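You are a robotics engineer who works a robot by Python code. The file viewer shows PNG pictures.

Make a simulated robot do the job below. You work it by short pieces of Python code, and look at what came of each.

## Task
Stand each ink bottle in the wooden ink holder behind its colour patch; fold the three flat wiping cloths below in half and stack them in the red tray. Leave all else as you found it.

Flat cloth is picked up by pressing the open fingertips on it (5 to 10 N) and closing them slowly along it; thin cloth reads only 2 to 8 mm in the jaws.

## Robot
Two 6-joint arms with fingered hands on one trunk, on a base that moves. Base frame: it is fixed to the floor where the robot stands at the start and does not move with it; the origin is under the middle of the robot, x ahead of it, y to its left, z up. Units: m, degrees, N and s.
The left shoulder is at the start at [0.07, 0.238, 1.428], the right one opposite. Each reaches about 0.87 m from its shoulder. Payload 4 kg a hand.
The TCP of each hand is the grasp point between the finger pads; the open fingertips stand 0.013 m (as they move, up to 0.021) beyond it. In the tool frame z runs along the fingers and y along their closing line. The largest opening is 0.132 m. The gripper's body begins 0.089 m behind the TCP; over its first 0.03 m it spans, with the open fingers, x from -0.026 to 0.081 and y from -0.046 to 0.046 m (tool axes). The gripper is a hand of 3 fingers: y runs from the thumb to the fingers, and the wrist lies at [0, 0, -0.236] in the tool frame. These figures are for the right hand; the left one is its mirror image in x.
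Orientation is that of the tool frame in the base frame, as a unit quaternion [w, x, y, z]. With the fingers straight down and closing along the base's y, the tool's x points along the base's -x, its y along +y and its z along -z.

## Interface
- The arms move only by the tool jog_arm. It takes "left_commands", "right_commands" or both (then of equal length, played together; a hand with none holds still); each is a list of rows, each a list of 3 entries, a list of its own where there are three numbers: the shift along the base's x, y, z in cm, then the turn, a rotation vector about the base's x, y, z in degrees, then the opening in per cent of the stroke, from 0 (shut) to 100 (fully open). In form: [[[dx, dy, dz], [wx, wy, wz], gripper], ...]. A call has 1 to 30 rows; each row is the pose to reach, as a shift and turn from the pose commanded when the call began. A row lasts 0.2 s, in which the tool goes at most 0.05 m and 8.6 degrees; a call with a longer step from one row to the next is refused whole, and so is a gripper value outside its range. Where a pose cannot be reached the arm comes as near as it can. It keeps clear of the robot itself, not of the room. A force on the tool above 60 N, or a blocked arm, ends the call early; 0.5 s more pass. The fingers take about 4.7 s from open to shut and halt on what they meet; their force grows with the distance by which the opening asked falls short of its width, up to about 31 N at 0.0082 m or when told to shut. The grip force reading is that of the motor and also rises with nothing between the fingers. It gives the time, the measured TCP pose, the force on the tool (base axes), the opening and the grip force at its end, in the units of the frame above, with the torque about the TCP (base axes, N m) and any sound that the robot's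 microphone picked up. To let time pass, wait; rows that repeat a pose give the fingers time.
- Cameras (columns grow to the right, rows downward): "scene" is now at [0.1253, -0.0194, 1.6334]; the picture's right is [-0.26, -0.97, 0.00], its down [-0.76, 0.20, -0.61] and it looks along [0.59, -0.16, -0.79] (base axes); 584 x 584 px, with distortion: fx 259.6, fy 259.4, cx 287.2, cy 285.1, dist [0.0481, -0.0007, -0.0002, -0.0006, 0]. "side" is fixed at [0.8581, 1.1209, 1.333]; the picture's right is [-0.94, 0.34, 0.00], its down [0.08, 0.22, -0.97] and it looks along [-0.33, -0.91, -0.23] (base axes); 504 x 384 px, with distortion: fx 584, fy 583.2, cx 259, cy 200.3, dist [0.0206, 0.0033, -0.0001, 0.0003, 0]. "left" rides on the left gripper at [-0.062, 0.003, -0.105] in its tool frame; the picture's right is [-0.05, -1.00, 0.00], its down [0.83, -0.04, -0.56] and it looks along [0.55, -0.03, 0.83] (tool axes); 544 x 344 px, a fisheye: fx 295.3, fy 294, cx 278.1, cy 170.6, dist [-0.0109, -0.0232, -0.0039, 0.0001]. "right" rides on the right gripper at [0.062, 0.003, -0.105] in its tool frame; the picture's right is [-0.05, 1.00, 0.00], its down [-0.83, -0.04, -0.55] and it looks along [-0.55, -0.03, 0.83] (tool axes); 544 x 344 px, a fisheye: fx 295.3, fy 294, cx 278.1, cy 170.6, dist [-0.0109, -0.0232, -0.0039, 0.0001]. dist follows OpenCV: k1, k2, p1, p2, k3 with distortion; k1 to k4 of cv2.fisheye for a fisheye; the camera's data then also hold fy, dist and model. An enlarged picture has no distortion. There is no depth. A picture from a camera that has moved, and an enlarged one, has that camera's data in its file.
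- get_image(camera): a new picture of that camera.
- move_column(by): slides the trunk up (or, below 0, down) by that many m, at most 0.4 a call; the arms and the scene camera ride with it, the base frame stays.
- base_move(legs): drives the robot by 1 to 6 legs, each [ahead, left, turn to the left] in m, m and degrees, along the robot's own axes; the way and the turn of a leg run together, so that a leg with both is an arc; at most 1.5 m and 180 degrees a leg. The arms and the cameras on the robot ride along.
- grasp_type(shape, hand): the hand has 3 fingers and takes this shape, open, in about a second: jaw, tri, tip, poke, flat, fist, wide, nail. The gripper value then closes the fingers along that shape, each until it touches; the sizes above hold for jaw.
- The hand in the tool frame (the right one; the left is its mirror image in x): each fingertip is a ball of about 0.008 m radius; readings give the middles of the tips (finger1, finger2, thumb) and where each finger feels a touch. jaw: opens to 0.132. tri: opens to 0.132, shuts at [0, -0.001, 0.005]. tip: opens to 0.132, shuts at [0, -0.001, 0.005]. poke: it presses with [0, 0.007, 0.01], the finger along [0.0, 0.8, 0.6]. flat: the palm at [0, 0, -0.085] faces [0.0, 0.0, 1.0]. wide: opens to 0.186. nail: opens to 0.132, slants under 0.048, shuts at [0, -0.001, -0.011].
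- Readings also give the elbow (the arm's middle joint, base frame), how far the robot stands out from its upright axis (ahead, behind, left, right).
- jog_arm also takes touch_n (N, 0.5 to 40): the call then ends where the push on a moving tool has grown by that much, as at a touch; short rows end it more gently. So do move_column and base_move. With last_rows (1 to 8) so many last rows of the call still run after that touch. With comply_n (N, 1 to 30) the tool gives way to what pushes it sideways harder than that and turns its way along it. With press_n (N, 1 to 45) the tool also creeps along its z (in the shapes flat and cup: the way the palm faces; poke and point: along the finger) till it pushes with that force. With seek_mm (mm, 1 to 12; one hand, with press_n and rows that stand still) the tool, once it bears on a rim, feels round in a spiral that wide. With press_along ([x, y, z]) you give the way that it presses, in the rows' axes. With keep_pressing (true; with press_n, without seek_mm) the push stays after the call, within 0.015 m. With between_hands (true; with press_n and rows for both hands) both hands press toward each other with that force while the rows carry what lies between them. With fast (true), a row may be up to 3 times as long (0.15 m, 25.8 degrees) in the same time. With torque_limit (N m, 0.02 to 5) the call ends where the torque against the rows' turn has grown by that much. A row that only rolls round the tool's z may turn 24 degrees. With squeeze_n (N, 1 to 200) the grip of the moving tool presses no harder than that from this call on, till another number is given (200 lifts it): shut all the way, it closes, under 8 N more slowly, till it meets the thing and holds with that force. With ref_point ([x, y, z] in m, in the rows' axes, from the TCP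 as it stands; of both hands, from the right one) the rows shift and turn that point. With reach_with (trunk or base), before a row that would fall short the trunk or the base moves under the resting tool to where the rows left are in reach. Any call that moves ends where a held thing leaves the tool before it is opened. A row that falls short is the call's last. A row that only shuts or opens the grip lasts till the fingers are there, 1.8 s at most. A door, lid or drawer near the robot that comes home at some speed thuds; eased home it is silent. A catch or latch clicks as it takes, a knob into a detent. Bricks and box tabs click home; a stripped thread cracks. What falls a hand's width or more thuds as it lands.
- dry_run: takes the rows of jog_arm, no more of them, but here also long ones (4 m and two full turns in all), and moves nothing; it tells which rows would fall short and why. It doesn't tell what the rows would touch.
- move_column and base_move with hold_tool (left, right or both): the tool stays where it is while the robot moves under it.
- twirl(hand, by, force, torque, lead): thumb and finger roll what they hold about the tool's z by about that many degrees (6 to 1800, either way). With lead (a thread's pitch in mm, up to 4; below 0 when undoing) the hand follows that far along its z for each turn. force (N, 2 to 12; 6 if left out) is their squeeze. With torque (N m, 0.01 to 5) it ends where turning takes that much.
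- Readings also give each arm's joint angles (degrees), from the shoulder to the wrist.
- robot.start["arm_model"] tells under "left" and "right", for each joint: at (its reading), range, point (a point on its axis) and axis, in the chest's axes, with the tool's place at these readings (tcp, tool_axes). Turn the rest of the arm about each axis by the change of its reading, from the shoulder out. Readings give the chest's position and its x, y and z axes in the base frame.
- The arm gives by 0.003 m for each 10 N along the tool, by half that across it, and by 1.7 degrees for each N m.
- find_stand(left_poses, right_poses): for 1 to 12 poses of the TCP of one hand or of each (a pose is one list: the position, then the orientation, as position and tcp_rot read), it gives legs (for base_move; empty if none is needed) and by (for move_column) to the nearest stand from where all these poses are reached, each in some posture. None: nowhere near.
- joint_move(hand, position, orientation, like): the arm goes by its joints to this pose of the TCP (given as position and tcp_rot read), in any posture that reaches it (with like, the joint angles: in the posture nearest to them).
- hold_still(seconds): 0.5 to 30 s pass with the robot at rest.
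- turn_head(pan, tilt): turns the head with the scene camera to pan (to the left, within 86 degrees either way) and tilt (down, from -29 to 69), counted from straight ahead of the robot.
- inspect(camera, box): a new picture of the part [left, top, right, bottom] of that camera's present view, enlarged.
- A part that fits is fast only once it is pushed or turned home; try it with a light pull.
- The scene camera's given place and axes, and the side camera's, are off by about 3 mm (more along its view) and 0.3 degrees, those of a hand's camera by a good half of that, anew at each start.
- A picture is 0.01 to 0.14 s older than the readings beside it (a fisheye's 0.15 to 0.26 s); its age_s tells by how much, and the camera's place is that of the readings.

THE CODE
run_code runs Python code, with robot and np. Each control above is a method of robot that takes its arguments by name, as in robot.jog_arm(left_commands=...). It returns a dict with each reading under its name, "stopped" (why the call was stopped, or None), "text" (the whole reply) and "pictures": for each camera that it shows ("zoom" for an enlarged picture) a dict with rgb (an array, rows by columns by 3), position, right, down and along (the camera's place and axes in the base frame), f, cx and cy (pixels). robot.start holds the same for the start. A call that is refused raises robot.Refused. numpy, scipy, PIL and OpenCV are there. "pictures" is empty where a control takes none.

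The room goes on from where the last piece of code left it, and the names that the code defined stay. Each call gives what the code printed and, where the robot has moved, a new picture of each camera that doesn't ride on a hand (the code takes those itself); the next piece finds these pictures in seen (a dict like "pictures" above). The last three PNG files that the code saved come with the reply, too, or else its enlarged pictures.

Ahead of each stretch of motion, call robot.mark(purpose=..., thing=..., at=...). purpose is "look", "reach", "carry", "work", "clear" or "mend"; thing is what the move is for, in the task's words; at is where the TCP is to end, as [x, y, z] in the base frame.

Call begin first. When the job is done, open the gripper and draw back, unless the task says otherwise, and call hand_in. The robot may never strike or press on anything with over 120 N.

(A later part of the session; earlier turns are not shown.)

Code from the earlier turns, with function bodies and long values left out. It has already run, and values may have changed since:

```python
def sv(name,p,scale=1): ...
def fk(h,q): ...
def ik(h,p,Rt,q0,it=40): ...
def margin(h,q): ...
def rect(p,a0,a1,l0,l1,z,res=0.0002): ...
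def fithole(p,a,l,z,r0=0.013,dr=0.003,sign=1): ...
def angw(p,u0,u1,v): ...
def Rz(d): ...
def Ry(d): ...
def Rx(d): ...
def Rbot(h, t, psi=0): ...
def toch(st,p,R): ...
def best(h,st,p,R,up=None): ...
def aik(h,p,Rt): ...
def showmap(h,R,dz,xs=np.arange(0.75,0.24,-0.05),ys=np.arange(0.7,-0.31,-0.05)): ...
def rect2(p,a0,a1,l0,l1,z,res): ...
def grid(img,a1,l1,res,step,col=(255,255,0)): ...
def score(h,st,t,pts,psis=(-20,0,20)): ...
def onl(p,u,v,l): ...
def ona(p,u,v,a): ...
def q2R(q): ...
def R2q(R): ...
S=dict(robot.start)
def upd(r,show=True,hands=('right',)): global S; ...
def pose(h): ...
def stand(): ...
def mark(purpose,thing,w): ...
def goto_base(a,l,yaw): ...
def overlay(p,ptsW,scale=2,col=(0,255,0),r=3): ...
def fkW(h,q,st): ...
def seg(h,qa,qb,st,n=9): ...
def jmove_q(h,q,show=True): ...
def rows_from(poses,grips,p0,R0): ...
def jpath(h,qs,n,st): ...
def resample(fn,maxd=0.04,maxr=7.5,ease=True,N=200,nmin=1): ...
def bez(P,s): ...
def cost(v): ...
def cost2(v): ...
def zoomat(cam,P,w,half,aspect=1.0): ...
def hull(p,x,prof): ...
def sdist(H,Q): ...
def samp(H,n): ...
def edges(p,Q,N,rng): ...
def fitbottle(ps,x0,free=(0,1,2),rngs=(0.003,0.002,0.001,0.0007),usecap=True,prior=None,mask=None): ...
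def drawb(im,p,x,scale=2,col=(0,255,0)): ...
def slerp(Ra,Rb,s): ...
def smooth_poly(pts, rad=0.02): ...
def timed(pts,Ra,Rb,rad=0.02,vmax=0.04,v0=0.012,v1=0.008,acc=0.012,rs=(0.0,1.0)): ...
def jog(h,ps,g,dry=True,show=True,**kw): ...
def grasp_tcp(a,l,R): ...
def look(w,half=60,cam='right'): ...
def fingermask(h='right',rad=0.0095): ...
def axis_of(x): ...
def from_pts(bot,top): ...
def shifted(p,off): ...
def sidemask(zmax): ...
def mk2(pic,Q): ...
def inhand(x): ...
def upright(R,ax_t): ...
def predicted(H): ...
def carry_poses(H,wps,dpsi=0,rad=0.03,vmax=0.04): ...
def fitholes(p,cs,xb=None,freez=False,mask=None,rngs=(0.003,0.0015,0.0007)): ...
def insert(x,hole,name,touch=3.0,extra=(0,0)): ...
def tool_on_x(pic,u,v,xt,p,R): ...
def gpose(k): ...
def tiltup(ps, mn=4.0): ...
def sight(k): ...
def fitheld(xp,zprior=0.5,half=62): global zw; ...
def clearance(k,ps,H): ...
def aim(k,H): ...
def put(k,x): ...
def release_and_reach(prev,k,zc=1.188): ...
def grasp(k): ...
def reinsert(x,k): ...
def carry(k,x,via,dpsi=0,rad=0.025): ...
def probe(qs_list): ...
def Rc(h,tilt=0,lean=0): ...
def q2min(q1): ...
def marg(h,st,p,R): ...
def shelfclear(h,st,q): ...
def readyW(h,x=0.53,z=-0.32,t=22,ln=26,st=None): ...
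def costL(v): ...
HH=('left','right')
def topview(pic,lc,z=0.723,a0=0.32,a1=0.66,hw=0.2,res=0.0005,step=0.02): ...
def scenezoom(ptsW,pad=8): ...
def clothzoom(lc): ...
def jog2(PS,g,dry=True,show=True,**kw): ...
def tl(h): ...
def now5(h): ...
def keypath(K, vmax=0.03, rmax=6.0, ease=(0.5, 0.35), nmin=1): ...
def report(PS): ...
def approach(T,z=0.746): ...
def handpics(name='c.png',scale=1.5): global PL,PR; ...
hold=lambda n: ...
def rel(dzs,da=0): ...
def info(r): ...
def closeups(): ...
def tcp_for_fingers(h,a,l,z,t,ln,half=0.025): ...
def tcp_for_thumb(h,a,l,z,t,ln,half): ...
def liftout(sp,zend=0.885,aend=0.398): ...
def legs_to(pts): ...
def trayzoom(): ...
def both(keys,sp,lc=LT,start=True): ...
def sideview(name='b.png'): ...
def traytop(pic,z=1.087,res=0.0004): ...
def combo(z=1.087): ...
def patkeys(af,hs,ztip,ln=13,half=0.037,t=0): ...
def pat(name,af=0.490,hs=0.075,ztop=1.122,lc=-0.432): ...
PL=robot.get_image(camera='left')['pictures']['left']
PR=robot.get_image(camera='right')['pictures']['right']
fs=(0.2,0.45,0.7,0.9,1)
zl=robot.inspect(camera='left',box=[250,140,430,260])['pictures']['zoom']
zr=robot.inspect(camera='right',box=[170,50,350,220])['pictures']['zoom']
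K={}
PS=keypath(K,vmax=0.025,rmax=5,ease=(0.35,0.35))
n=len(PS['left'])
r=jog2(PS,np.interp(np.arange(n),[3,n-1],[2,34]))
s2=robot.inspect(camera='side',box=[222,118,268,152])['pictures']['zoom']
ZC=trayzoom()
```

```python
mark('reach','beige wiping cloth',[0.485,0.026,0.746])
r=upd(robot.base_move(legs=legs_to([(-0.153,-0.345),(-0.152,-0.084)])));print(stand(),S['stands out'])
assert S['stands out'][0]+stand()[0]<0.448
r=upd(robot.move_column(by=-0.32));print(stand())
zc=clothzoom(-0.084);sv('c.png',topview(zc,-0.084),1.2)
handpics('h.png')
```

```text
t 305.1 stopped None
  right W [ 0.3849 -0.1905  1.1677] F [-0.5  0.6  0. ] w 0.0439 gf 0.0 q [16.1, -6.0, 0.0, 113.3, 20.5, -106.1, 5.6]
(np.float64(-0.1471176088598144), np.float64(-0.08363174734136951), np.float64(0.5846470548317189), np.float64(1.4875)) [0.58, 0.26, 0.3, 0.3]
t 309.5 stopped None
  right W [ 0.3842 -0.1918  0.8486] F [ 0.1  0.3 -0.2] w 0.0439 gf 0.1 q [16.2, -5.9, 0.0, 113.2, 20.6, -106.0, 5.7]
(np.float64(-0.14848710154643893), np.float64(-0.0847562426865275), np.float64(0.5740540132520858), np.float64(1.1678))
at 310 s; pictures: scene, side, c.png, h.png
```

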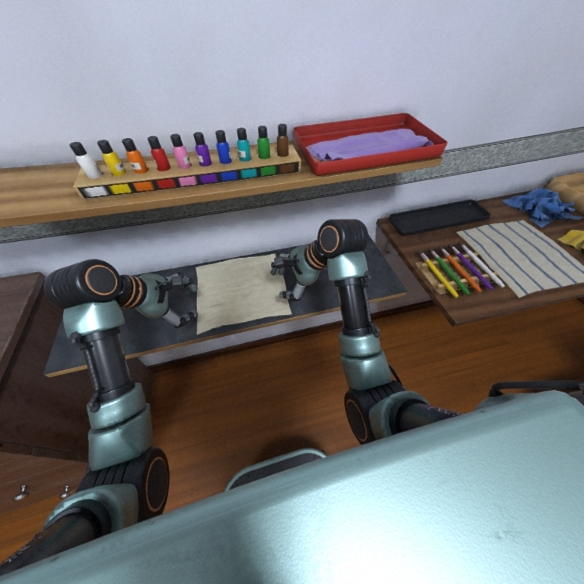

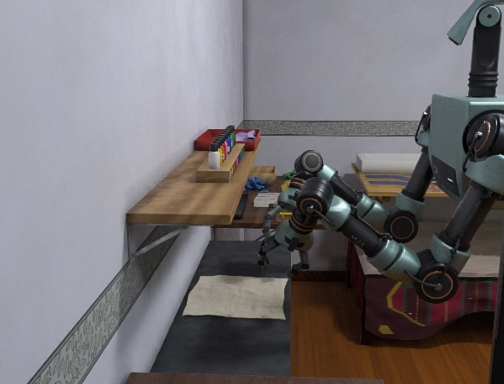

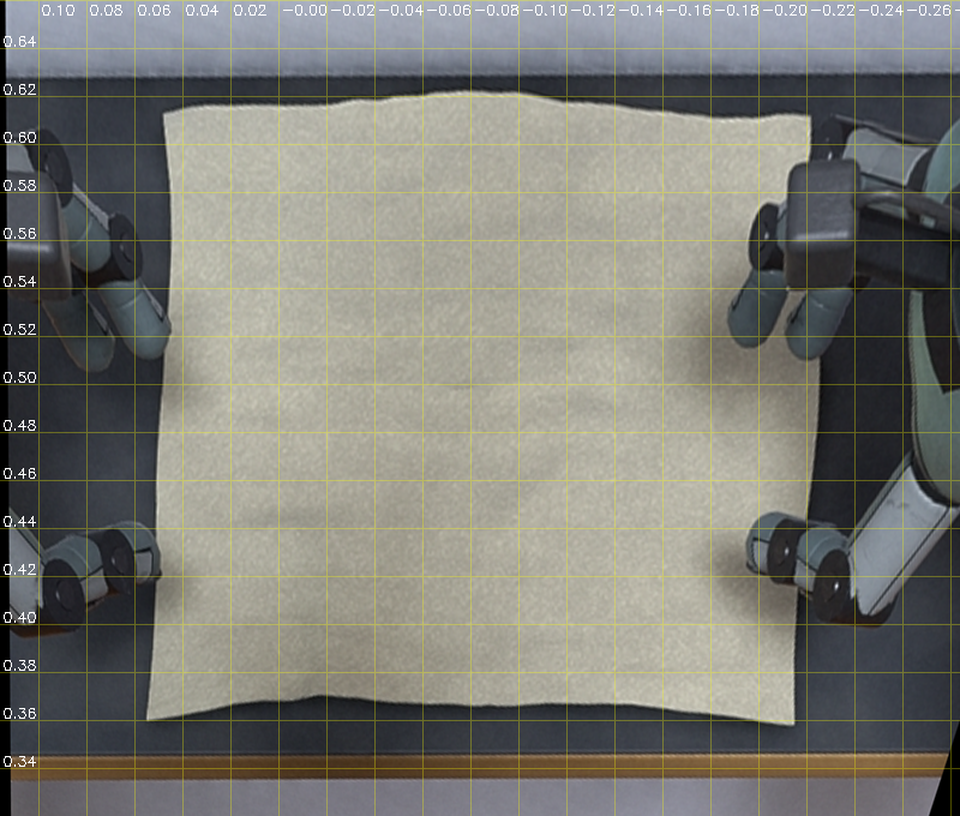

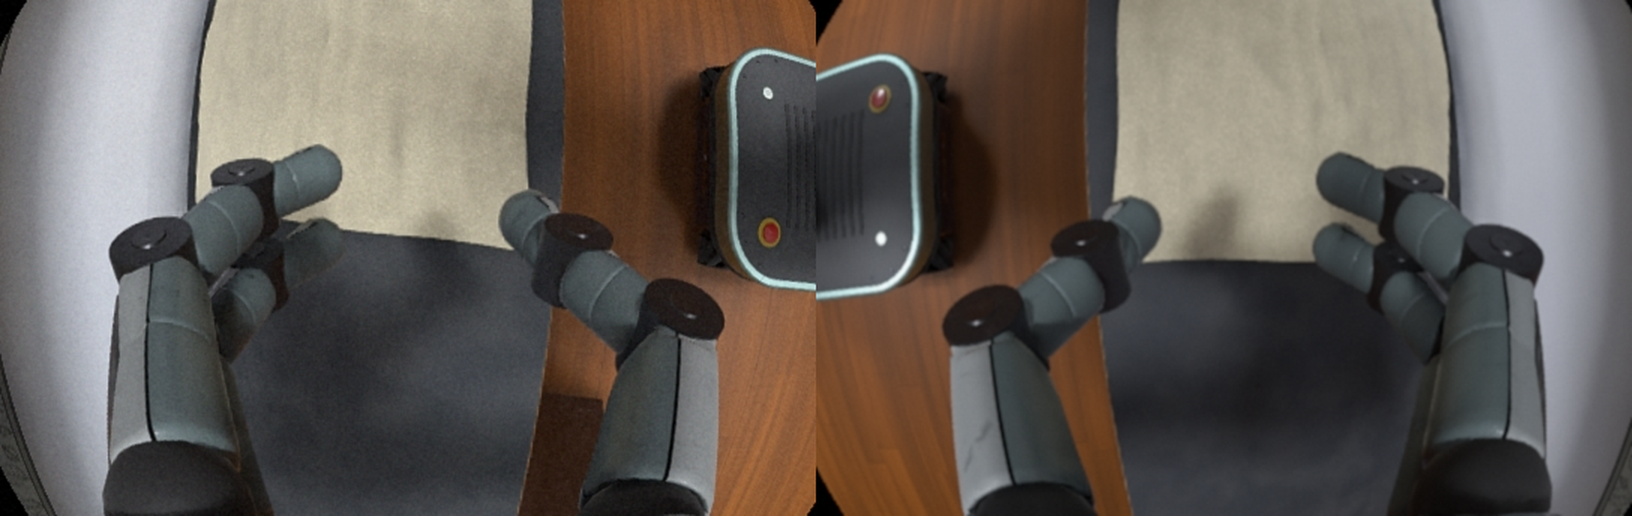

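```python
T={'left':(0.4875,0.0235),'right':(0.4835,-0.199)}
PS=approach(T);report(PS)
mark('reach','beige wiping cloth',[0.4875,0.0235,0.746])
r=jog2(PS,34);info(r)
handpics('h.png')
sv('c.png',np.hstack([topview(PL,-0.01,hw=0.1),topview(PR,-0.165,hw=0.1)]),1.2)
```

```text
left margin [5, 0, -2, -1, 1, 4, 7, 9] shelf mm [88, 68, 48, 25, 12, 10, 17, 25]
right margin [7, 6, 3, 3, 4, 6, 9, 10] shelf mm [86, 68, 48, 24, 12, 10, 17, 26]
t 311.6 stopped None
  left W [0.4882 0.0233 0.7449] F [ 0.4 -0.8  0.3] w 0.0437 gf 0.1 q [49.5, -13.9, 0.0, 44.1, -9.0, -94.4, 9.2]
  right W [ 0.4845 -0.1987  0.7451] F [-0.   0.1  0.1] w 0.0439 gf 0.0 q [46.8, -12.4, 0.0, 49.5, -8.5, -96.9, 8.5]
    left err mm [ 0.7 -0.2 -1.1] deg [ 0.1  0.2 -0.3] rows 8
    right err mm [ 1.   0.3 -0.9] deg [-0.   0.2  0.2] rows 8
['left_fingertips: [[-0.0123, 0.0301, 0.0046], [0.012, 0.0301, 0.0056], [0.0003, -0.0304, 0.0041]]', 'right_fingertips: [[0.0113, 0.0302, 0.0046], [-0.0115, 0.0296, 0.006], [0.0, -0.0307, 0.004]]']
at 312 s; pictures: scene, side, h.png, c.png
```

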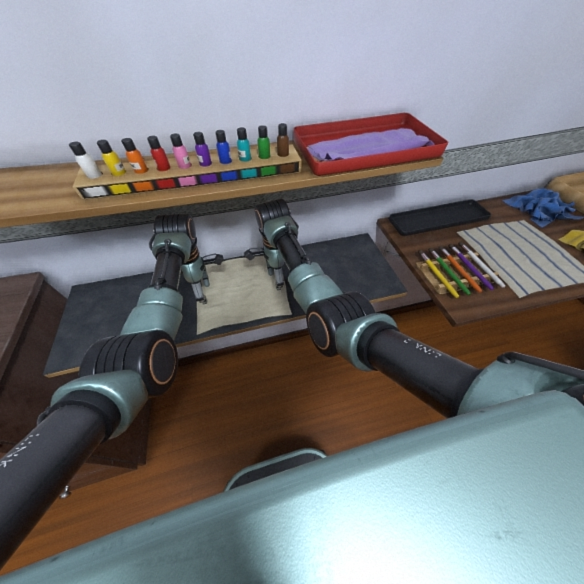

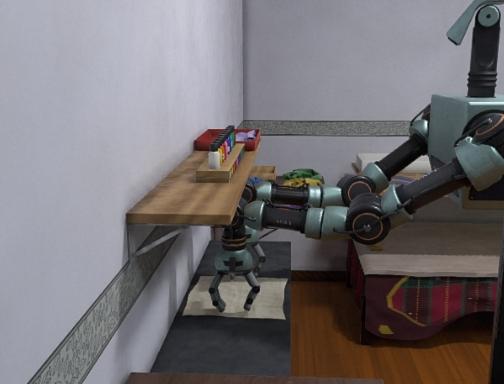

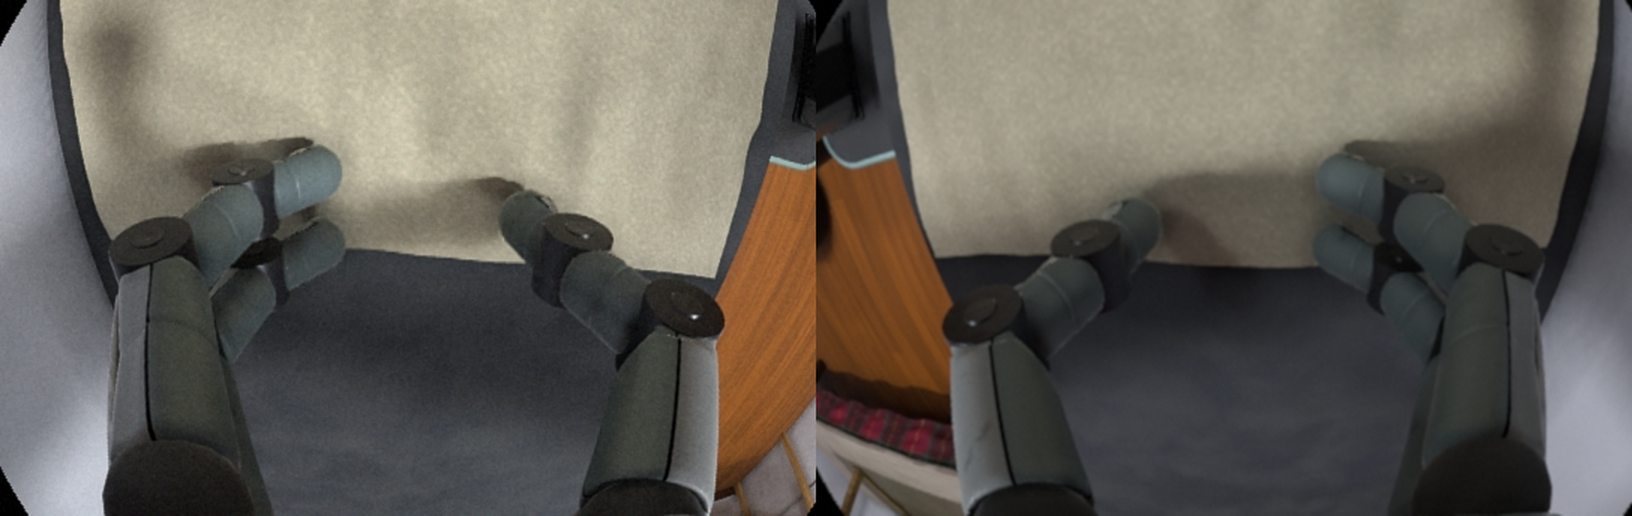

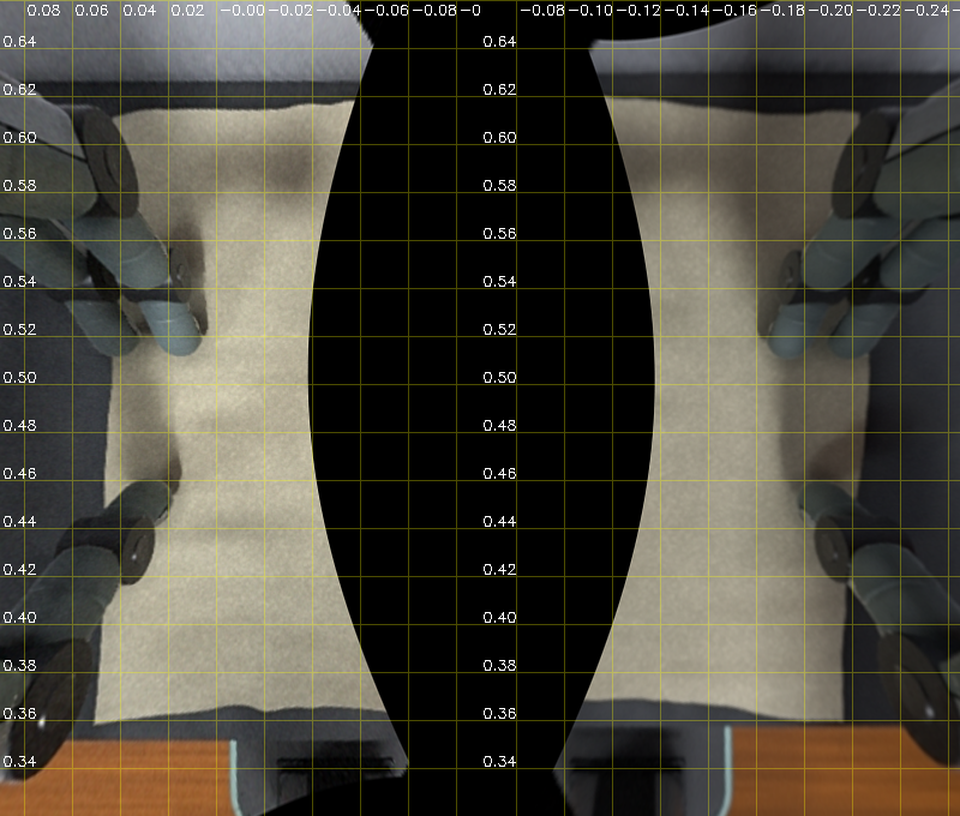

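```python
mark('work','beige wiping cloth',[0.488,0.021,0.735])
PS={'left':[(pose('left')[0]+[-0.0008,-0.002,0],pose('left')[1])]*5,'right':[(pose('right')[0]+[0,0,0],pose('right')[1])]*5}
r=jog2(PS,34,dry=False,press_n=9.5,keep_pressing=True);info(r);print(S['left_moment'],S['right_moment'])
gs=np.r_[np.arange(31.5,8,-2.5),5,0,0]
PS={h:[(pose(h)[0]+[0.0002*(i+1),0,0],pose(h)[1]) for i in range(len(gs))] for h in HH}
r=jog2(PS,gs,dry=False,press_n=9.5);info(r)
handpics('h.png');sv('c.png',np.hstack([topview(PL,-0.01,hw=0.1),topview(PR,-0.165,hw=0.1)]),1.2)
rs=robot.inspect(camera='side',box=[180,265,295,330])['pictures']['zoom'];sv('s.png',rs,2.2)
```

```text
t 313.2 stopped None
  left W [0.4885 0.0213 0.735 ] F [ 0.3 -0.9  8.9] w 0.0449 gf 0.0 q [50.2, -13.8, 0.0, 40.9, -8.8, -91.5, 9.5]
  right W [ 0.4844 -0.1988  0.7354] F [-1.9 -0.9  8.4] w 0.0454 gf 0.1 q [47.2, -12.1, 0.0, 46.8, -8.2, -94.5, 8.8]
    left err mm [ 1.1 -0.  -9.9] deg [-0.1 -0.3 -0. ] rows 5
    right err mm [-0.1 -0.1 -9.7] deg [ 0.  -0.2 -0. ] rows 5
['left_mean force: [0.28, -0.72, 5.27]', 'left_still pressing with: 9.5', 'left_fingertips: [[-0.0123, 0.0301, 0.0046], [0.0116, 0.0294, 0.0054], [0.0004, -0.0318, 0.0048]]', 'right_mean force: [-0.7, -0.33, 5.42]', 'right_still pressing with: 9.5', 'right_fingertips: [[0.0113, 0.0302, 0.0046], [-0.0114, 0.0286, 0.0049], [-0.0002, -0.0317, 0.004]]']
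[0.14, -0.06, -0.05] [-0.09, 0.07, 0.0]
t 316.0 stopped stopped in row 8 (right hand): the held thing left the tool; the commanded pose is now the measured one
  left W [0.4936 0.0211 0.7346] F [ 0.6 -0.8  0.5] w 0.0118 gf 18.8 q [50.7, -13.8, 0.0, 40.1, -9.0, -90.8, 9.8]
  right W [ 0.491  -0.1986  0.7366] F [ 1.5 -0.5  4.4] w 0.0166 gf 0.0 q [47.3, -12.1, 0.0, 47.2, -8.1, -93.8, 8.9]
    left err mm [ 2.5 -0.1 -0.4] deg [ 0.2 -0.4  0. ] rows 13
    right err mm [4.  0.2 1.2] deg [ 0.3 -1.  -0.3] rows 13
['left_fingertips: [[-0.0125, 0.0058, 0.0014], [0.0118, 0.0067, 0.0006], [0.0004, -0.0012, -0.0036]]', 'right_fingertips: [[0.0125, 0.0173, 0.0067], [-0.0116, 0.0168, 0.0047], [0.0001, -0.0183, 0.0036]]']
at 316 s; pictures: scene, side, h.png, c.png, s.png
```

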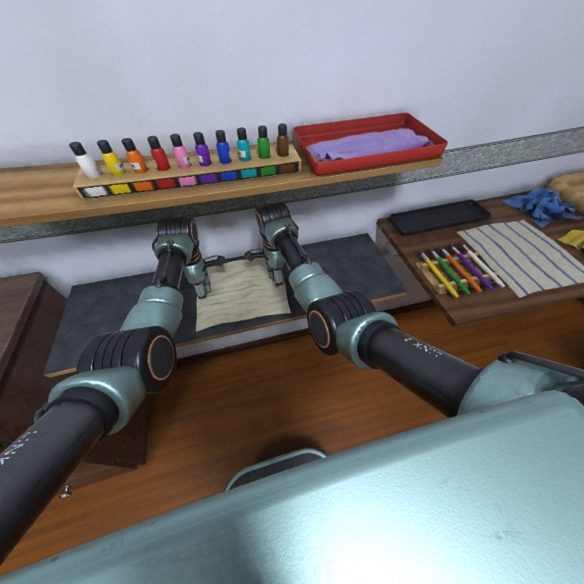

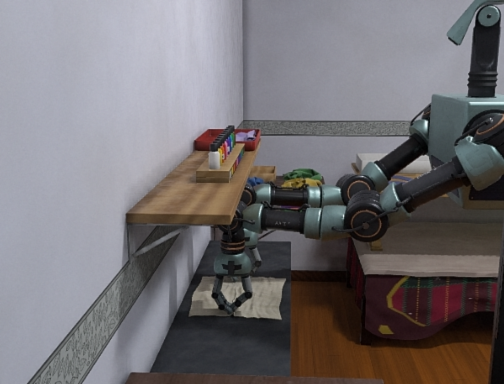

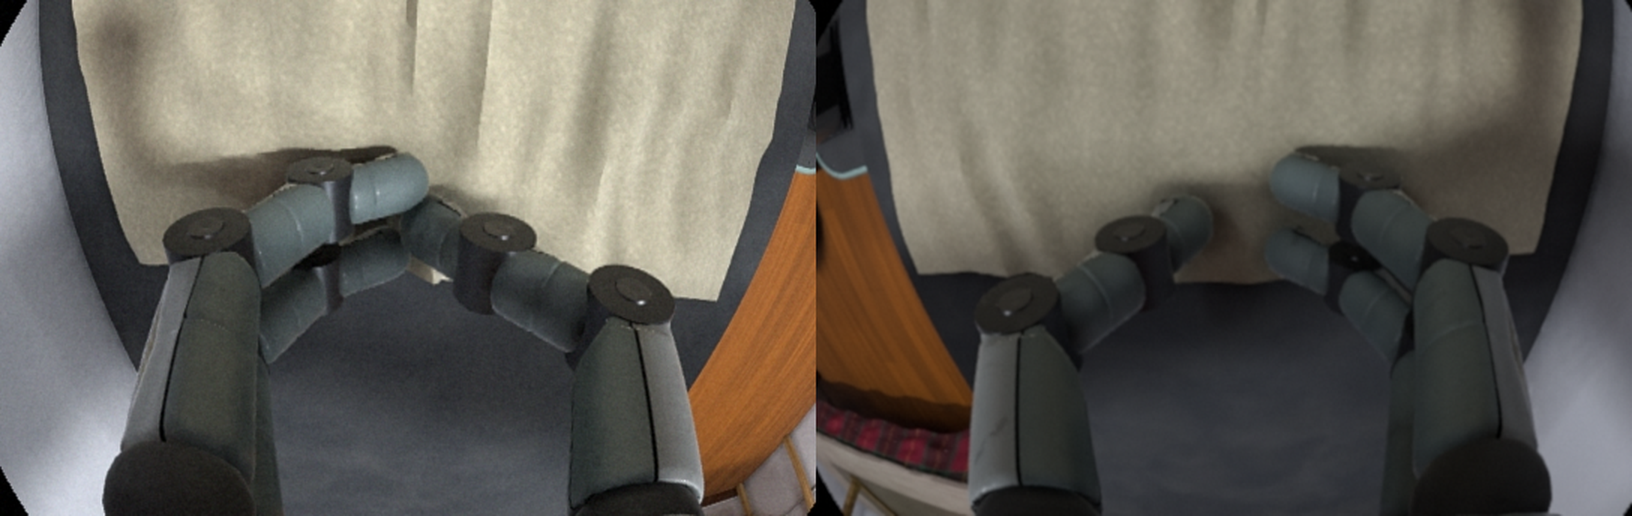

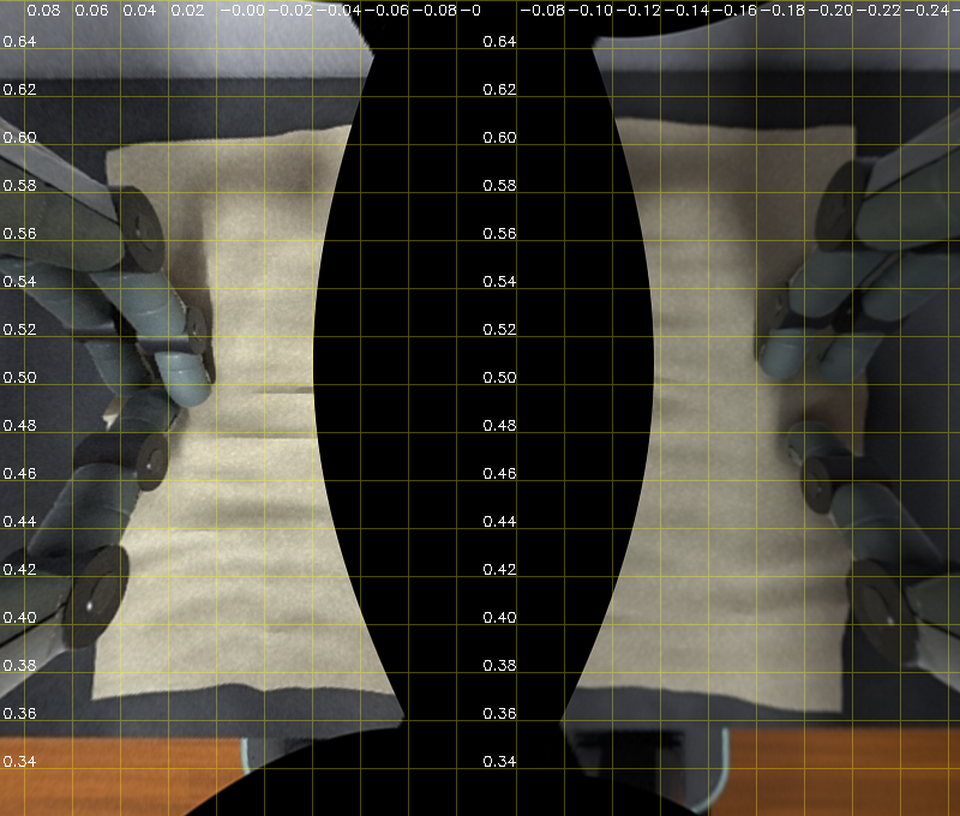

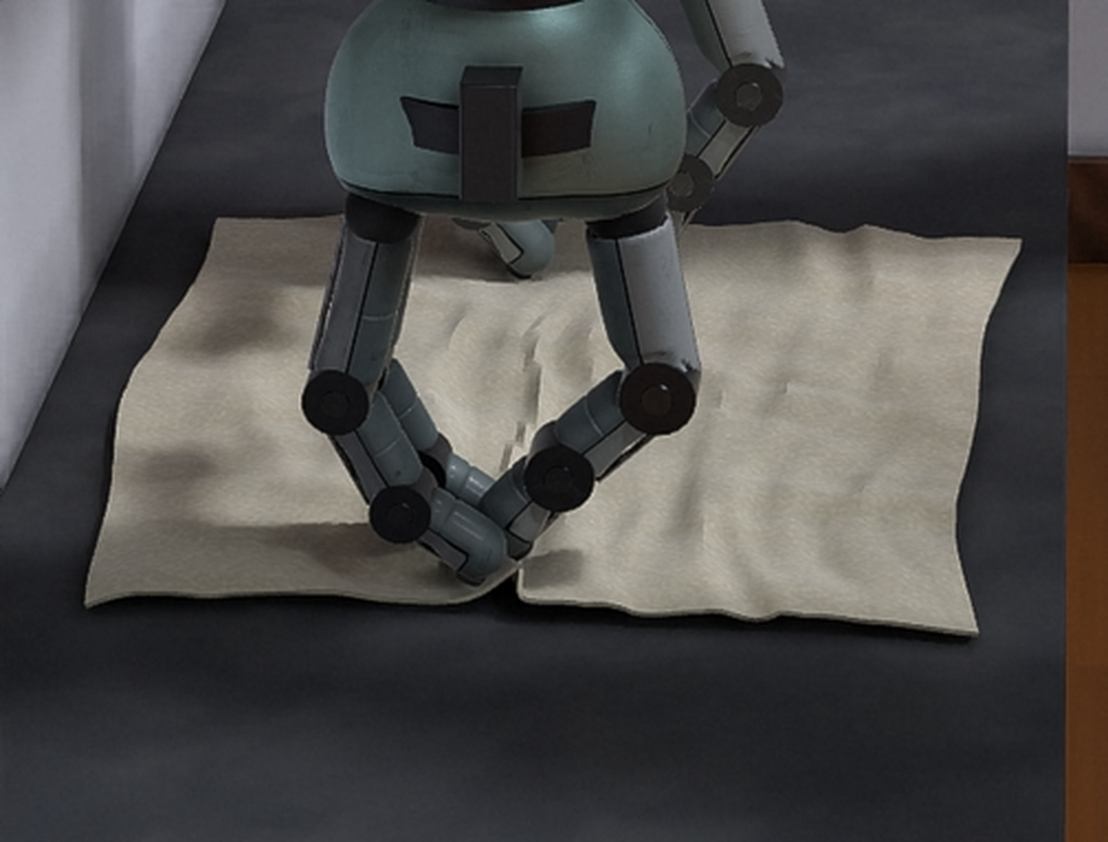

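```python
mark('mend','beige wiping cloth',[0.476,0.021,0.735])
nl,nr=now5('left'),now5('right')
K={'left':[nl,[nl[0]-0.001,nl[1],0.745,0.3,0],[0.485,0.021,0.752,0,0],[0.476,0.021,0.746,0,0]],
   'right':[nr,[nr[0]-0.001,nr[1],0.746,0.5,0],[0.486,-0.199,0.752,0,0],[0.4815,-0.199,0.746,0,0]]}
PS=keypath(K,vmax=0.007,rmax=4,nmin=6);m=len(PS['left'])
g={'left':np.interp(np.arange(m),[0,1,m-2],[9,12,32]),'right':np.interp(np.arange(m),[0,1,m-2],[13,14,34])}
r=jog2(PS,g);info(r)
handpics('h.png');sv('c.png',np.hstack([topview(PL,-0.01,hw=0.1),topview(PR,-0.165,hw=0.1)]),1.2)
rs=robot.inspect(camera='side',box=[180,265,295,330])['pictures']['zoom'];sv('s.png',rs,2.2)
```

```text
t 318.4 stopped None
  left W [0.476  0.0216 0.7461] F [ 0.9 -0.7  0.4] w 0.0418 gf 0.1 q [45.5, -14.7, 0.0, 51.3, -10.3, -97.3, 8.7]
  right W [ 0.4796 -0.1993  0.7433] F [-0.   0.3  0.2] w 0.0446 gf 0.0 q [45.6, -12.5, 0.0, 51.2, -8.7, -97.7, 8.5]
    left err mm [-0.   0.6  0.1] deg [-0.1 -0.2  0.2] rows 6
    right err mm [-1.9 -0.3 -2.7] deg [-0.   0.4 -0.1] rows 6
['left_fingertips: [[-0.0111, 0.0284, 0.0058], [0.0119, 0.0295, 0.0045], [0.0008, -0.0299, 0.004]]', 'right_fingertips: [[0.0117, 0.03, 0.0051], [-0.0116, 0.03, 0.0044], [0.0, -0.0306, 0.0038]]']
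at 318 s; pictures: scene, side, h.png, c.png, s.png
```

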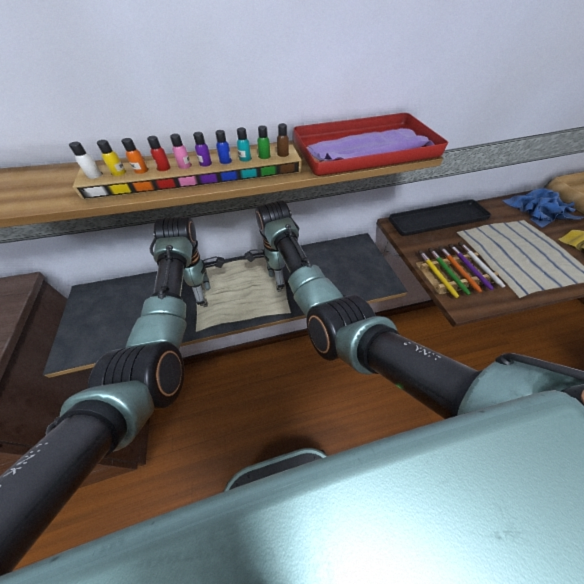

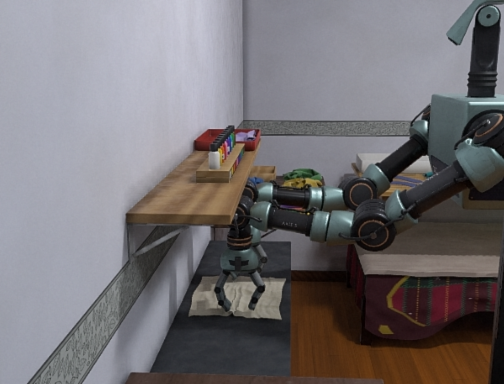

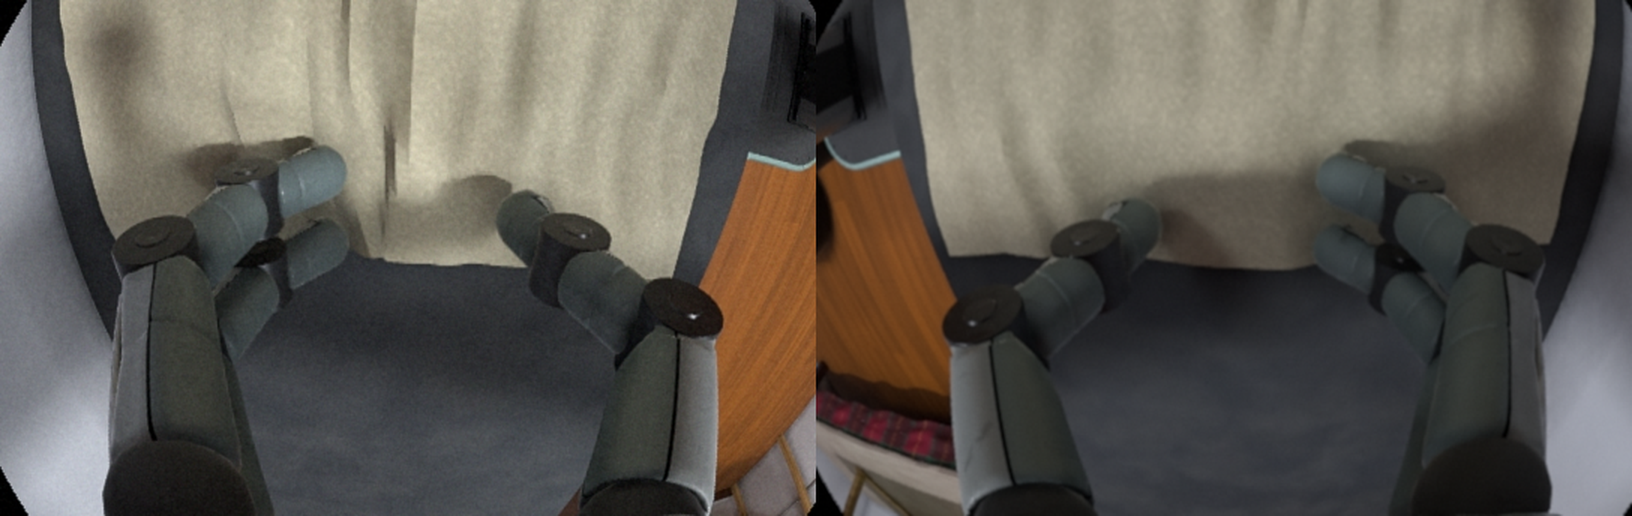

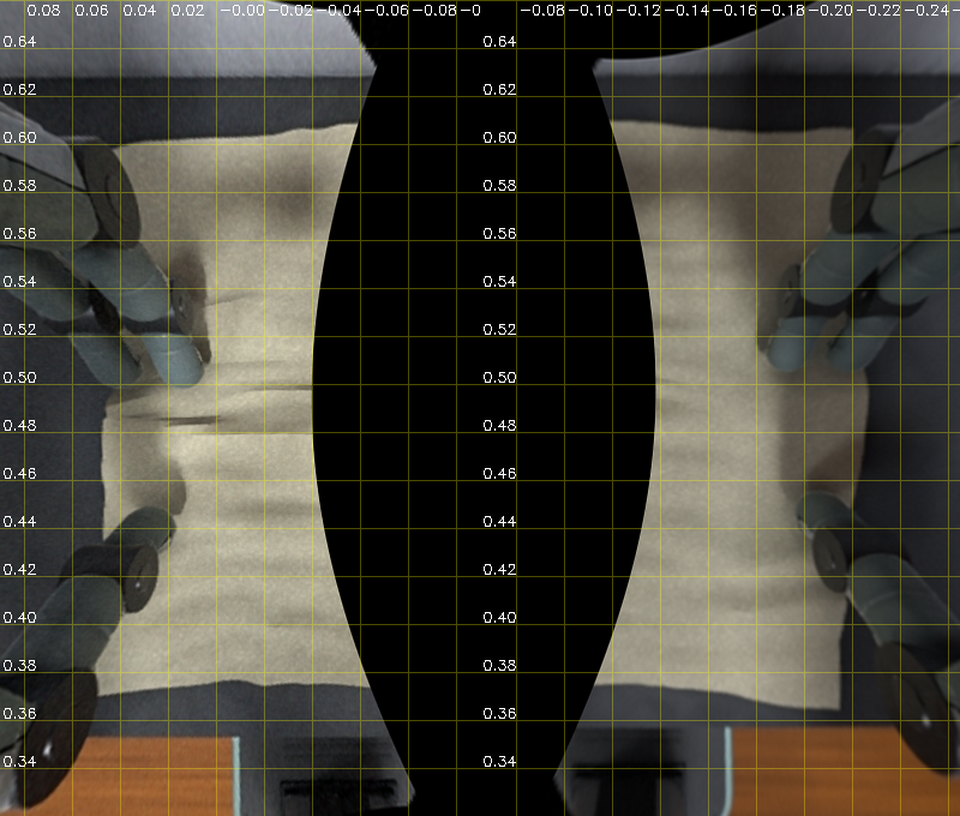

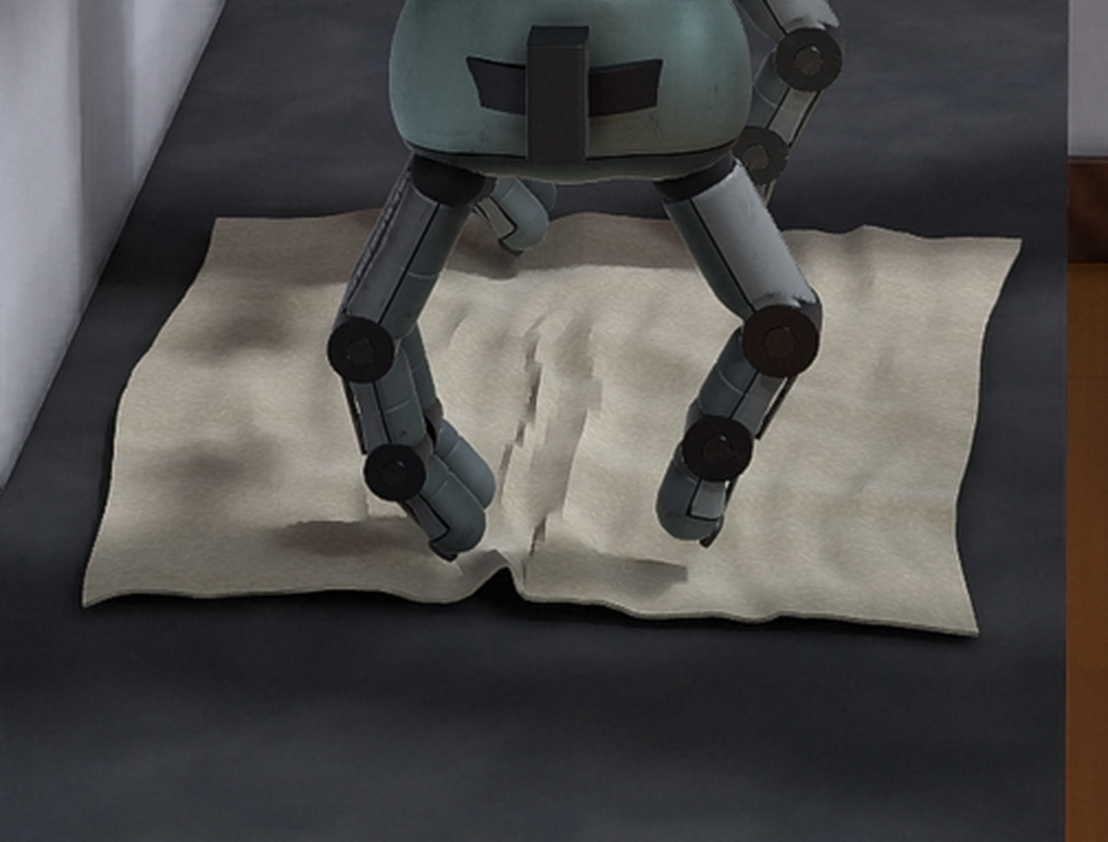

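```python
mark('work','beige wiping cloth',[0.456,0.021,0.735])
r=jog2(hold(5),{'left':32,'right':34},dry=False,press_n=9.5,keep_pressing=True);info(r)
n=7
g={'left':np.linspace(32,12,n+1)[1:],'right':np.linspace(34,13,n+1)[1:]}
PS={h:[(pose(h)[0]+[-0.0160*(i+1)/n,0,0],pose(h)[1]) for i in range(n)] for h in HH}
r=jog2(PS,g,dry=False,press_n=9.5,keep_pressing=True);info(r)
handpics('h.png');sv('c.png',np.hstack([topview(PL,-0.01,hw=0.1),topview(PR,-0.165,hw=0.1)]),1.2)
rs=robot.inspect(camera='side',box=[180,265,295,330])['pictures']['zoom'];sv('s.png',rs,2.2)
```

```text
t 319.9 stopped None
  left W [0.477  0.0213 0.7349] F [-0.7 -0.5 10.9] w 0.0427 gf 0.1 q [46.3, -14.3, 0.0, 47.5, -9.8, -94.3, 9.2]
  right W [ 0.4806 -0.1991  0.7353] F [-0.4  0.4 10.4] w 0.0446 gf 0.0 q [45.7, -12.3, 0.0, 49.3, -8.7, -95.1, 8.7]
    left err mm [  1.   -0.3 -11.2] deg [ 0.  -0.2  0. ] rows 5
    right err mm [ 1.   0.1 -8. ] deg [-0.1 -0.8  0. ] rows 5
['left_mean force: [0.05, -0.8, 4.6]', 'left_still pressing with: 9.5', 'left_fingertips: [[-0.0111, 0.0284, 0.0058], [0.0119, 0.0295, 0.0045], [0.0002, -0.0305, 0.0033]]', 'right_mean force: [0.33, 0.14, 5.21]', 'right_still pressing with: 9.5', 'right_fingertips: [[0.0117, 0.03, 0.0051], [-0.0116, 0.03, 0.0044], [0.0, -0.0306, 0.0038]]']
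t 321.8 stopped None
  left W [0.4635 0.021  0.7332] F [ 4.6 -0.3 11.8] w 0.0168 gf 5.7 q [41.6, -15.2, 0.0, 55.3, -11.4, -96.7, 8.2]
  right W [ 0.4678 -0.1988  0.7343] F [ 7.3  0.3 11.8] w 0.0161 gf 5.7 q [41.8, -13.0, 0.0, 55.9, -9.8, -97.7, 8.0]
    left err mm [ 2.4 -0.3 -1.7] deg [-0.1 -0.6  0. ] rows 7
    right err mm [ 3.2  0.3 -1. ] deg [ 0.2 -0.3  0. ] rows 7
['left_still pressing with: 9.5', 'left_fingertips: [[-0.0127, 0.0128, 0.0042], [0.012, 0.0152, 0.0026], [-0.0002, -0.011, 0.0018]]', 'right_still pressing with: 9.5', 'right_fingertips: [[0.0121, 0.014, 0.0042], [-0.0126, 0.0149, 0.0041], [-0.0001, -0.0096, 0.0014]]']
at 322 s; pictures: scene, side, h.png, c.png, s.png
```

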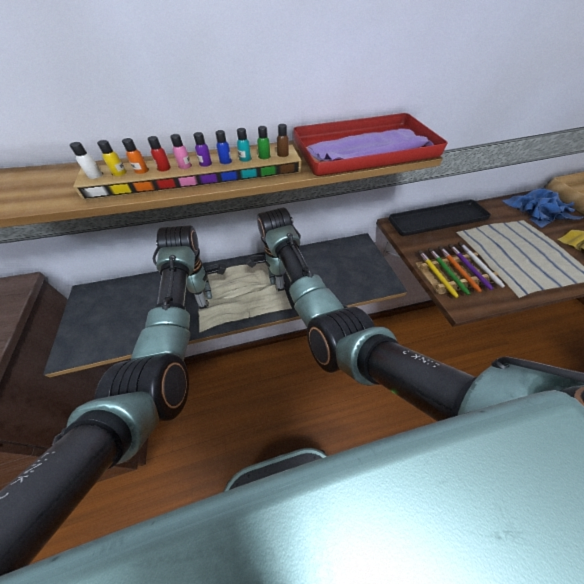

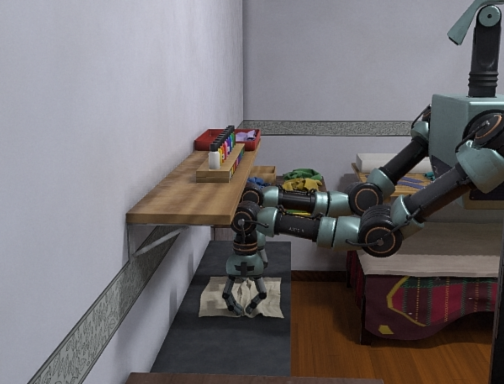

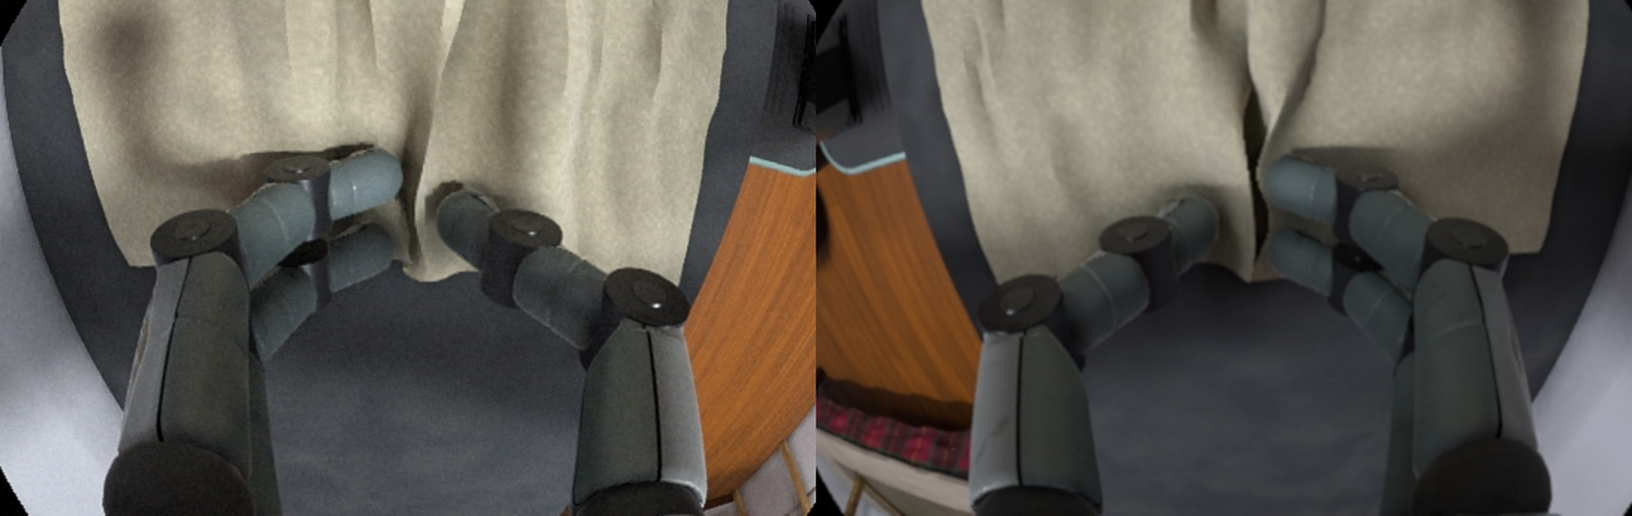

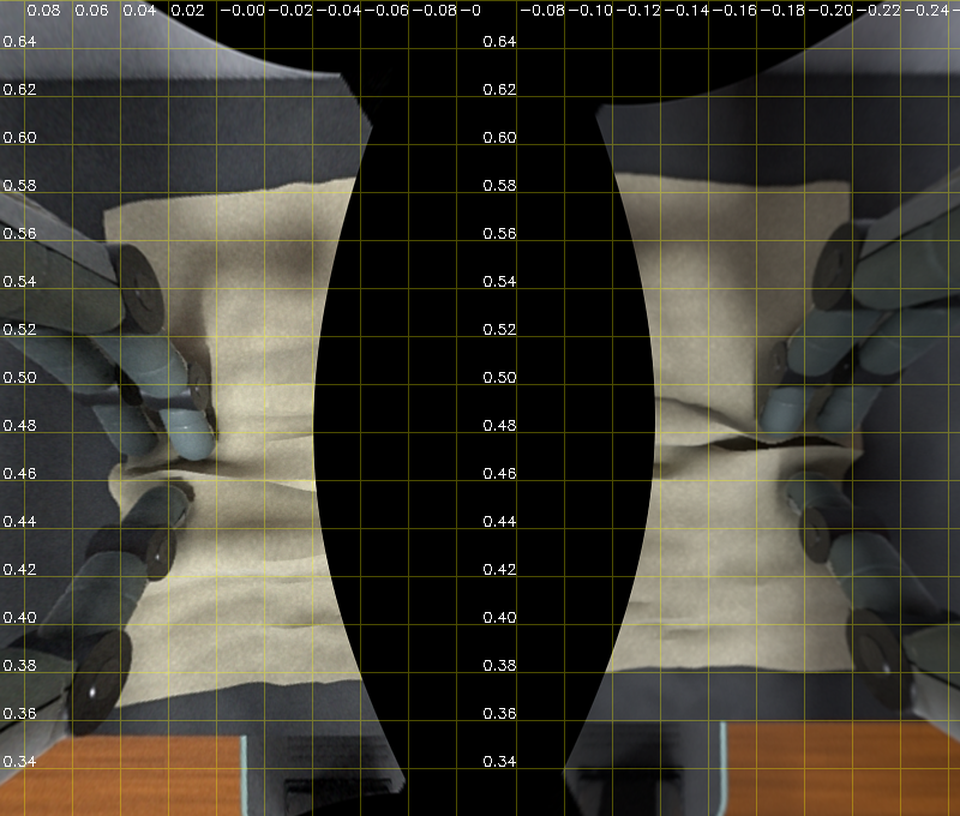

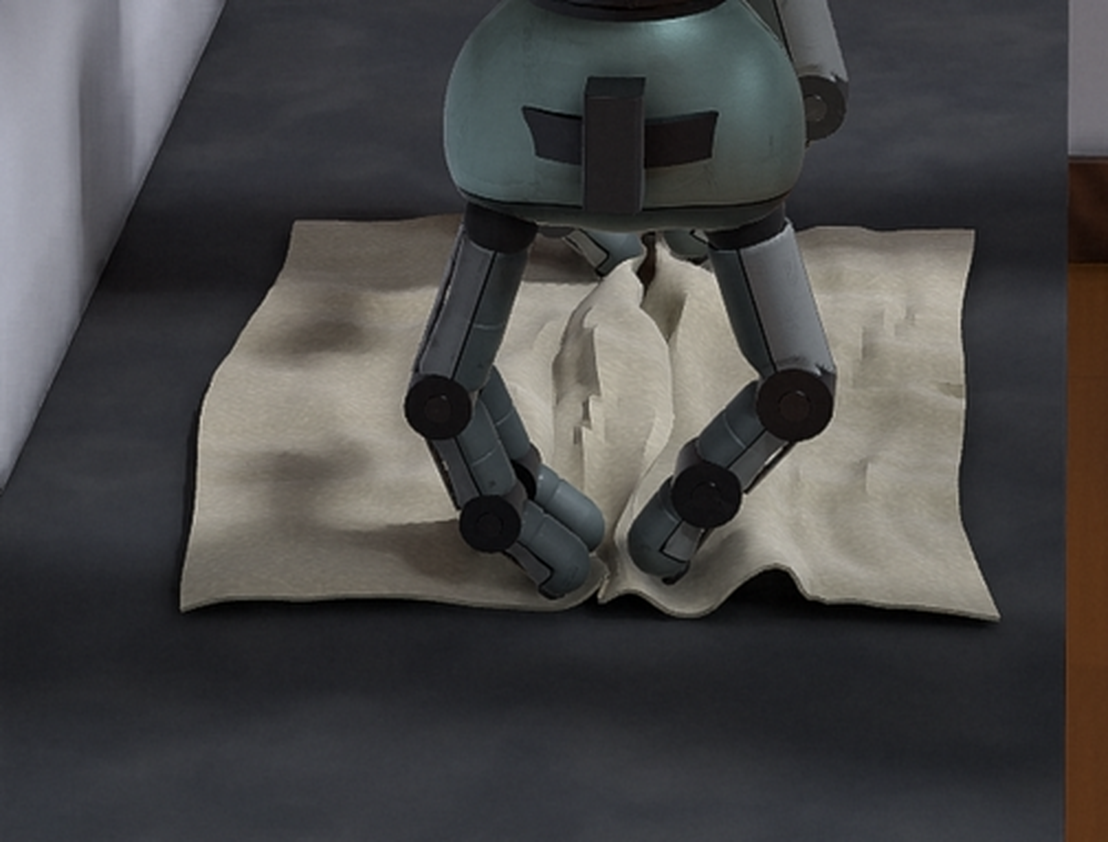

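```python
gs=[9,6,3,0,0]
PS={h:[(pose(h)[0]+[d*min(1,(i+1)/4),0,0],pose(h)[1]) for i in range(5)] for h,d in (('left',0.002),('right',0.006))}
r=jog2(PS,gs,dry=False,press_n=9);info(r)
handpics('h.png');sv('c.png',np.hstack([topview(PL,-0.01,hw=0.1),topview(PR,-0.165,hw=0.1)]),1.2)
rs=robot.inspect(camera='side',box=[180,265,295,330])['pictures']['zoom'];sv('s.png',rs,2.2)
```

```text
t 323.1 stopped None
  left W [0.4637 0.0203 0.7321] F [ 3.6 -1.5  8.8] w 0.0098 gf 31.7 q [41.9, -15.2, 0.0, 54.7, -11.3, -96.6, 8.3]
  right W [ 0.4703 -0.1986  0.7337] F [2.  0.9 8.9] w 0.0103 gf 31.0 q [42.9, -12.8, 0.0, 54.0, -9.4, -97.3, 8.3]
    left err mm [-1.7 -0.6 -1.1] deg [0.1 0.2 0. ] rows 5
    right err mm [-3.5  0.2 -0.6] deg [-0.   0.6 -0.2] rows 5
['left_fingertips: [[-0.0123, 0.0068, 0.0019], [0.0116, 0.0094, 0.0017], [-0.0005, -0.0027, -0.0017]]', 'right_fingertips: [[0.0125, 0.0106, 0.0037], [-0.0122, 0.0091, 0.0033], [-0.0001, -0.004, -0.0004]]']
at 323 s; pictures: scene, side, h.png, c.png, s.png
```

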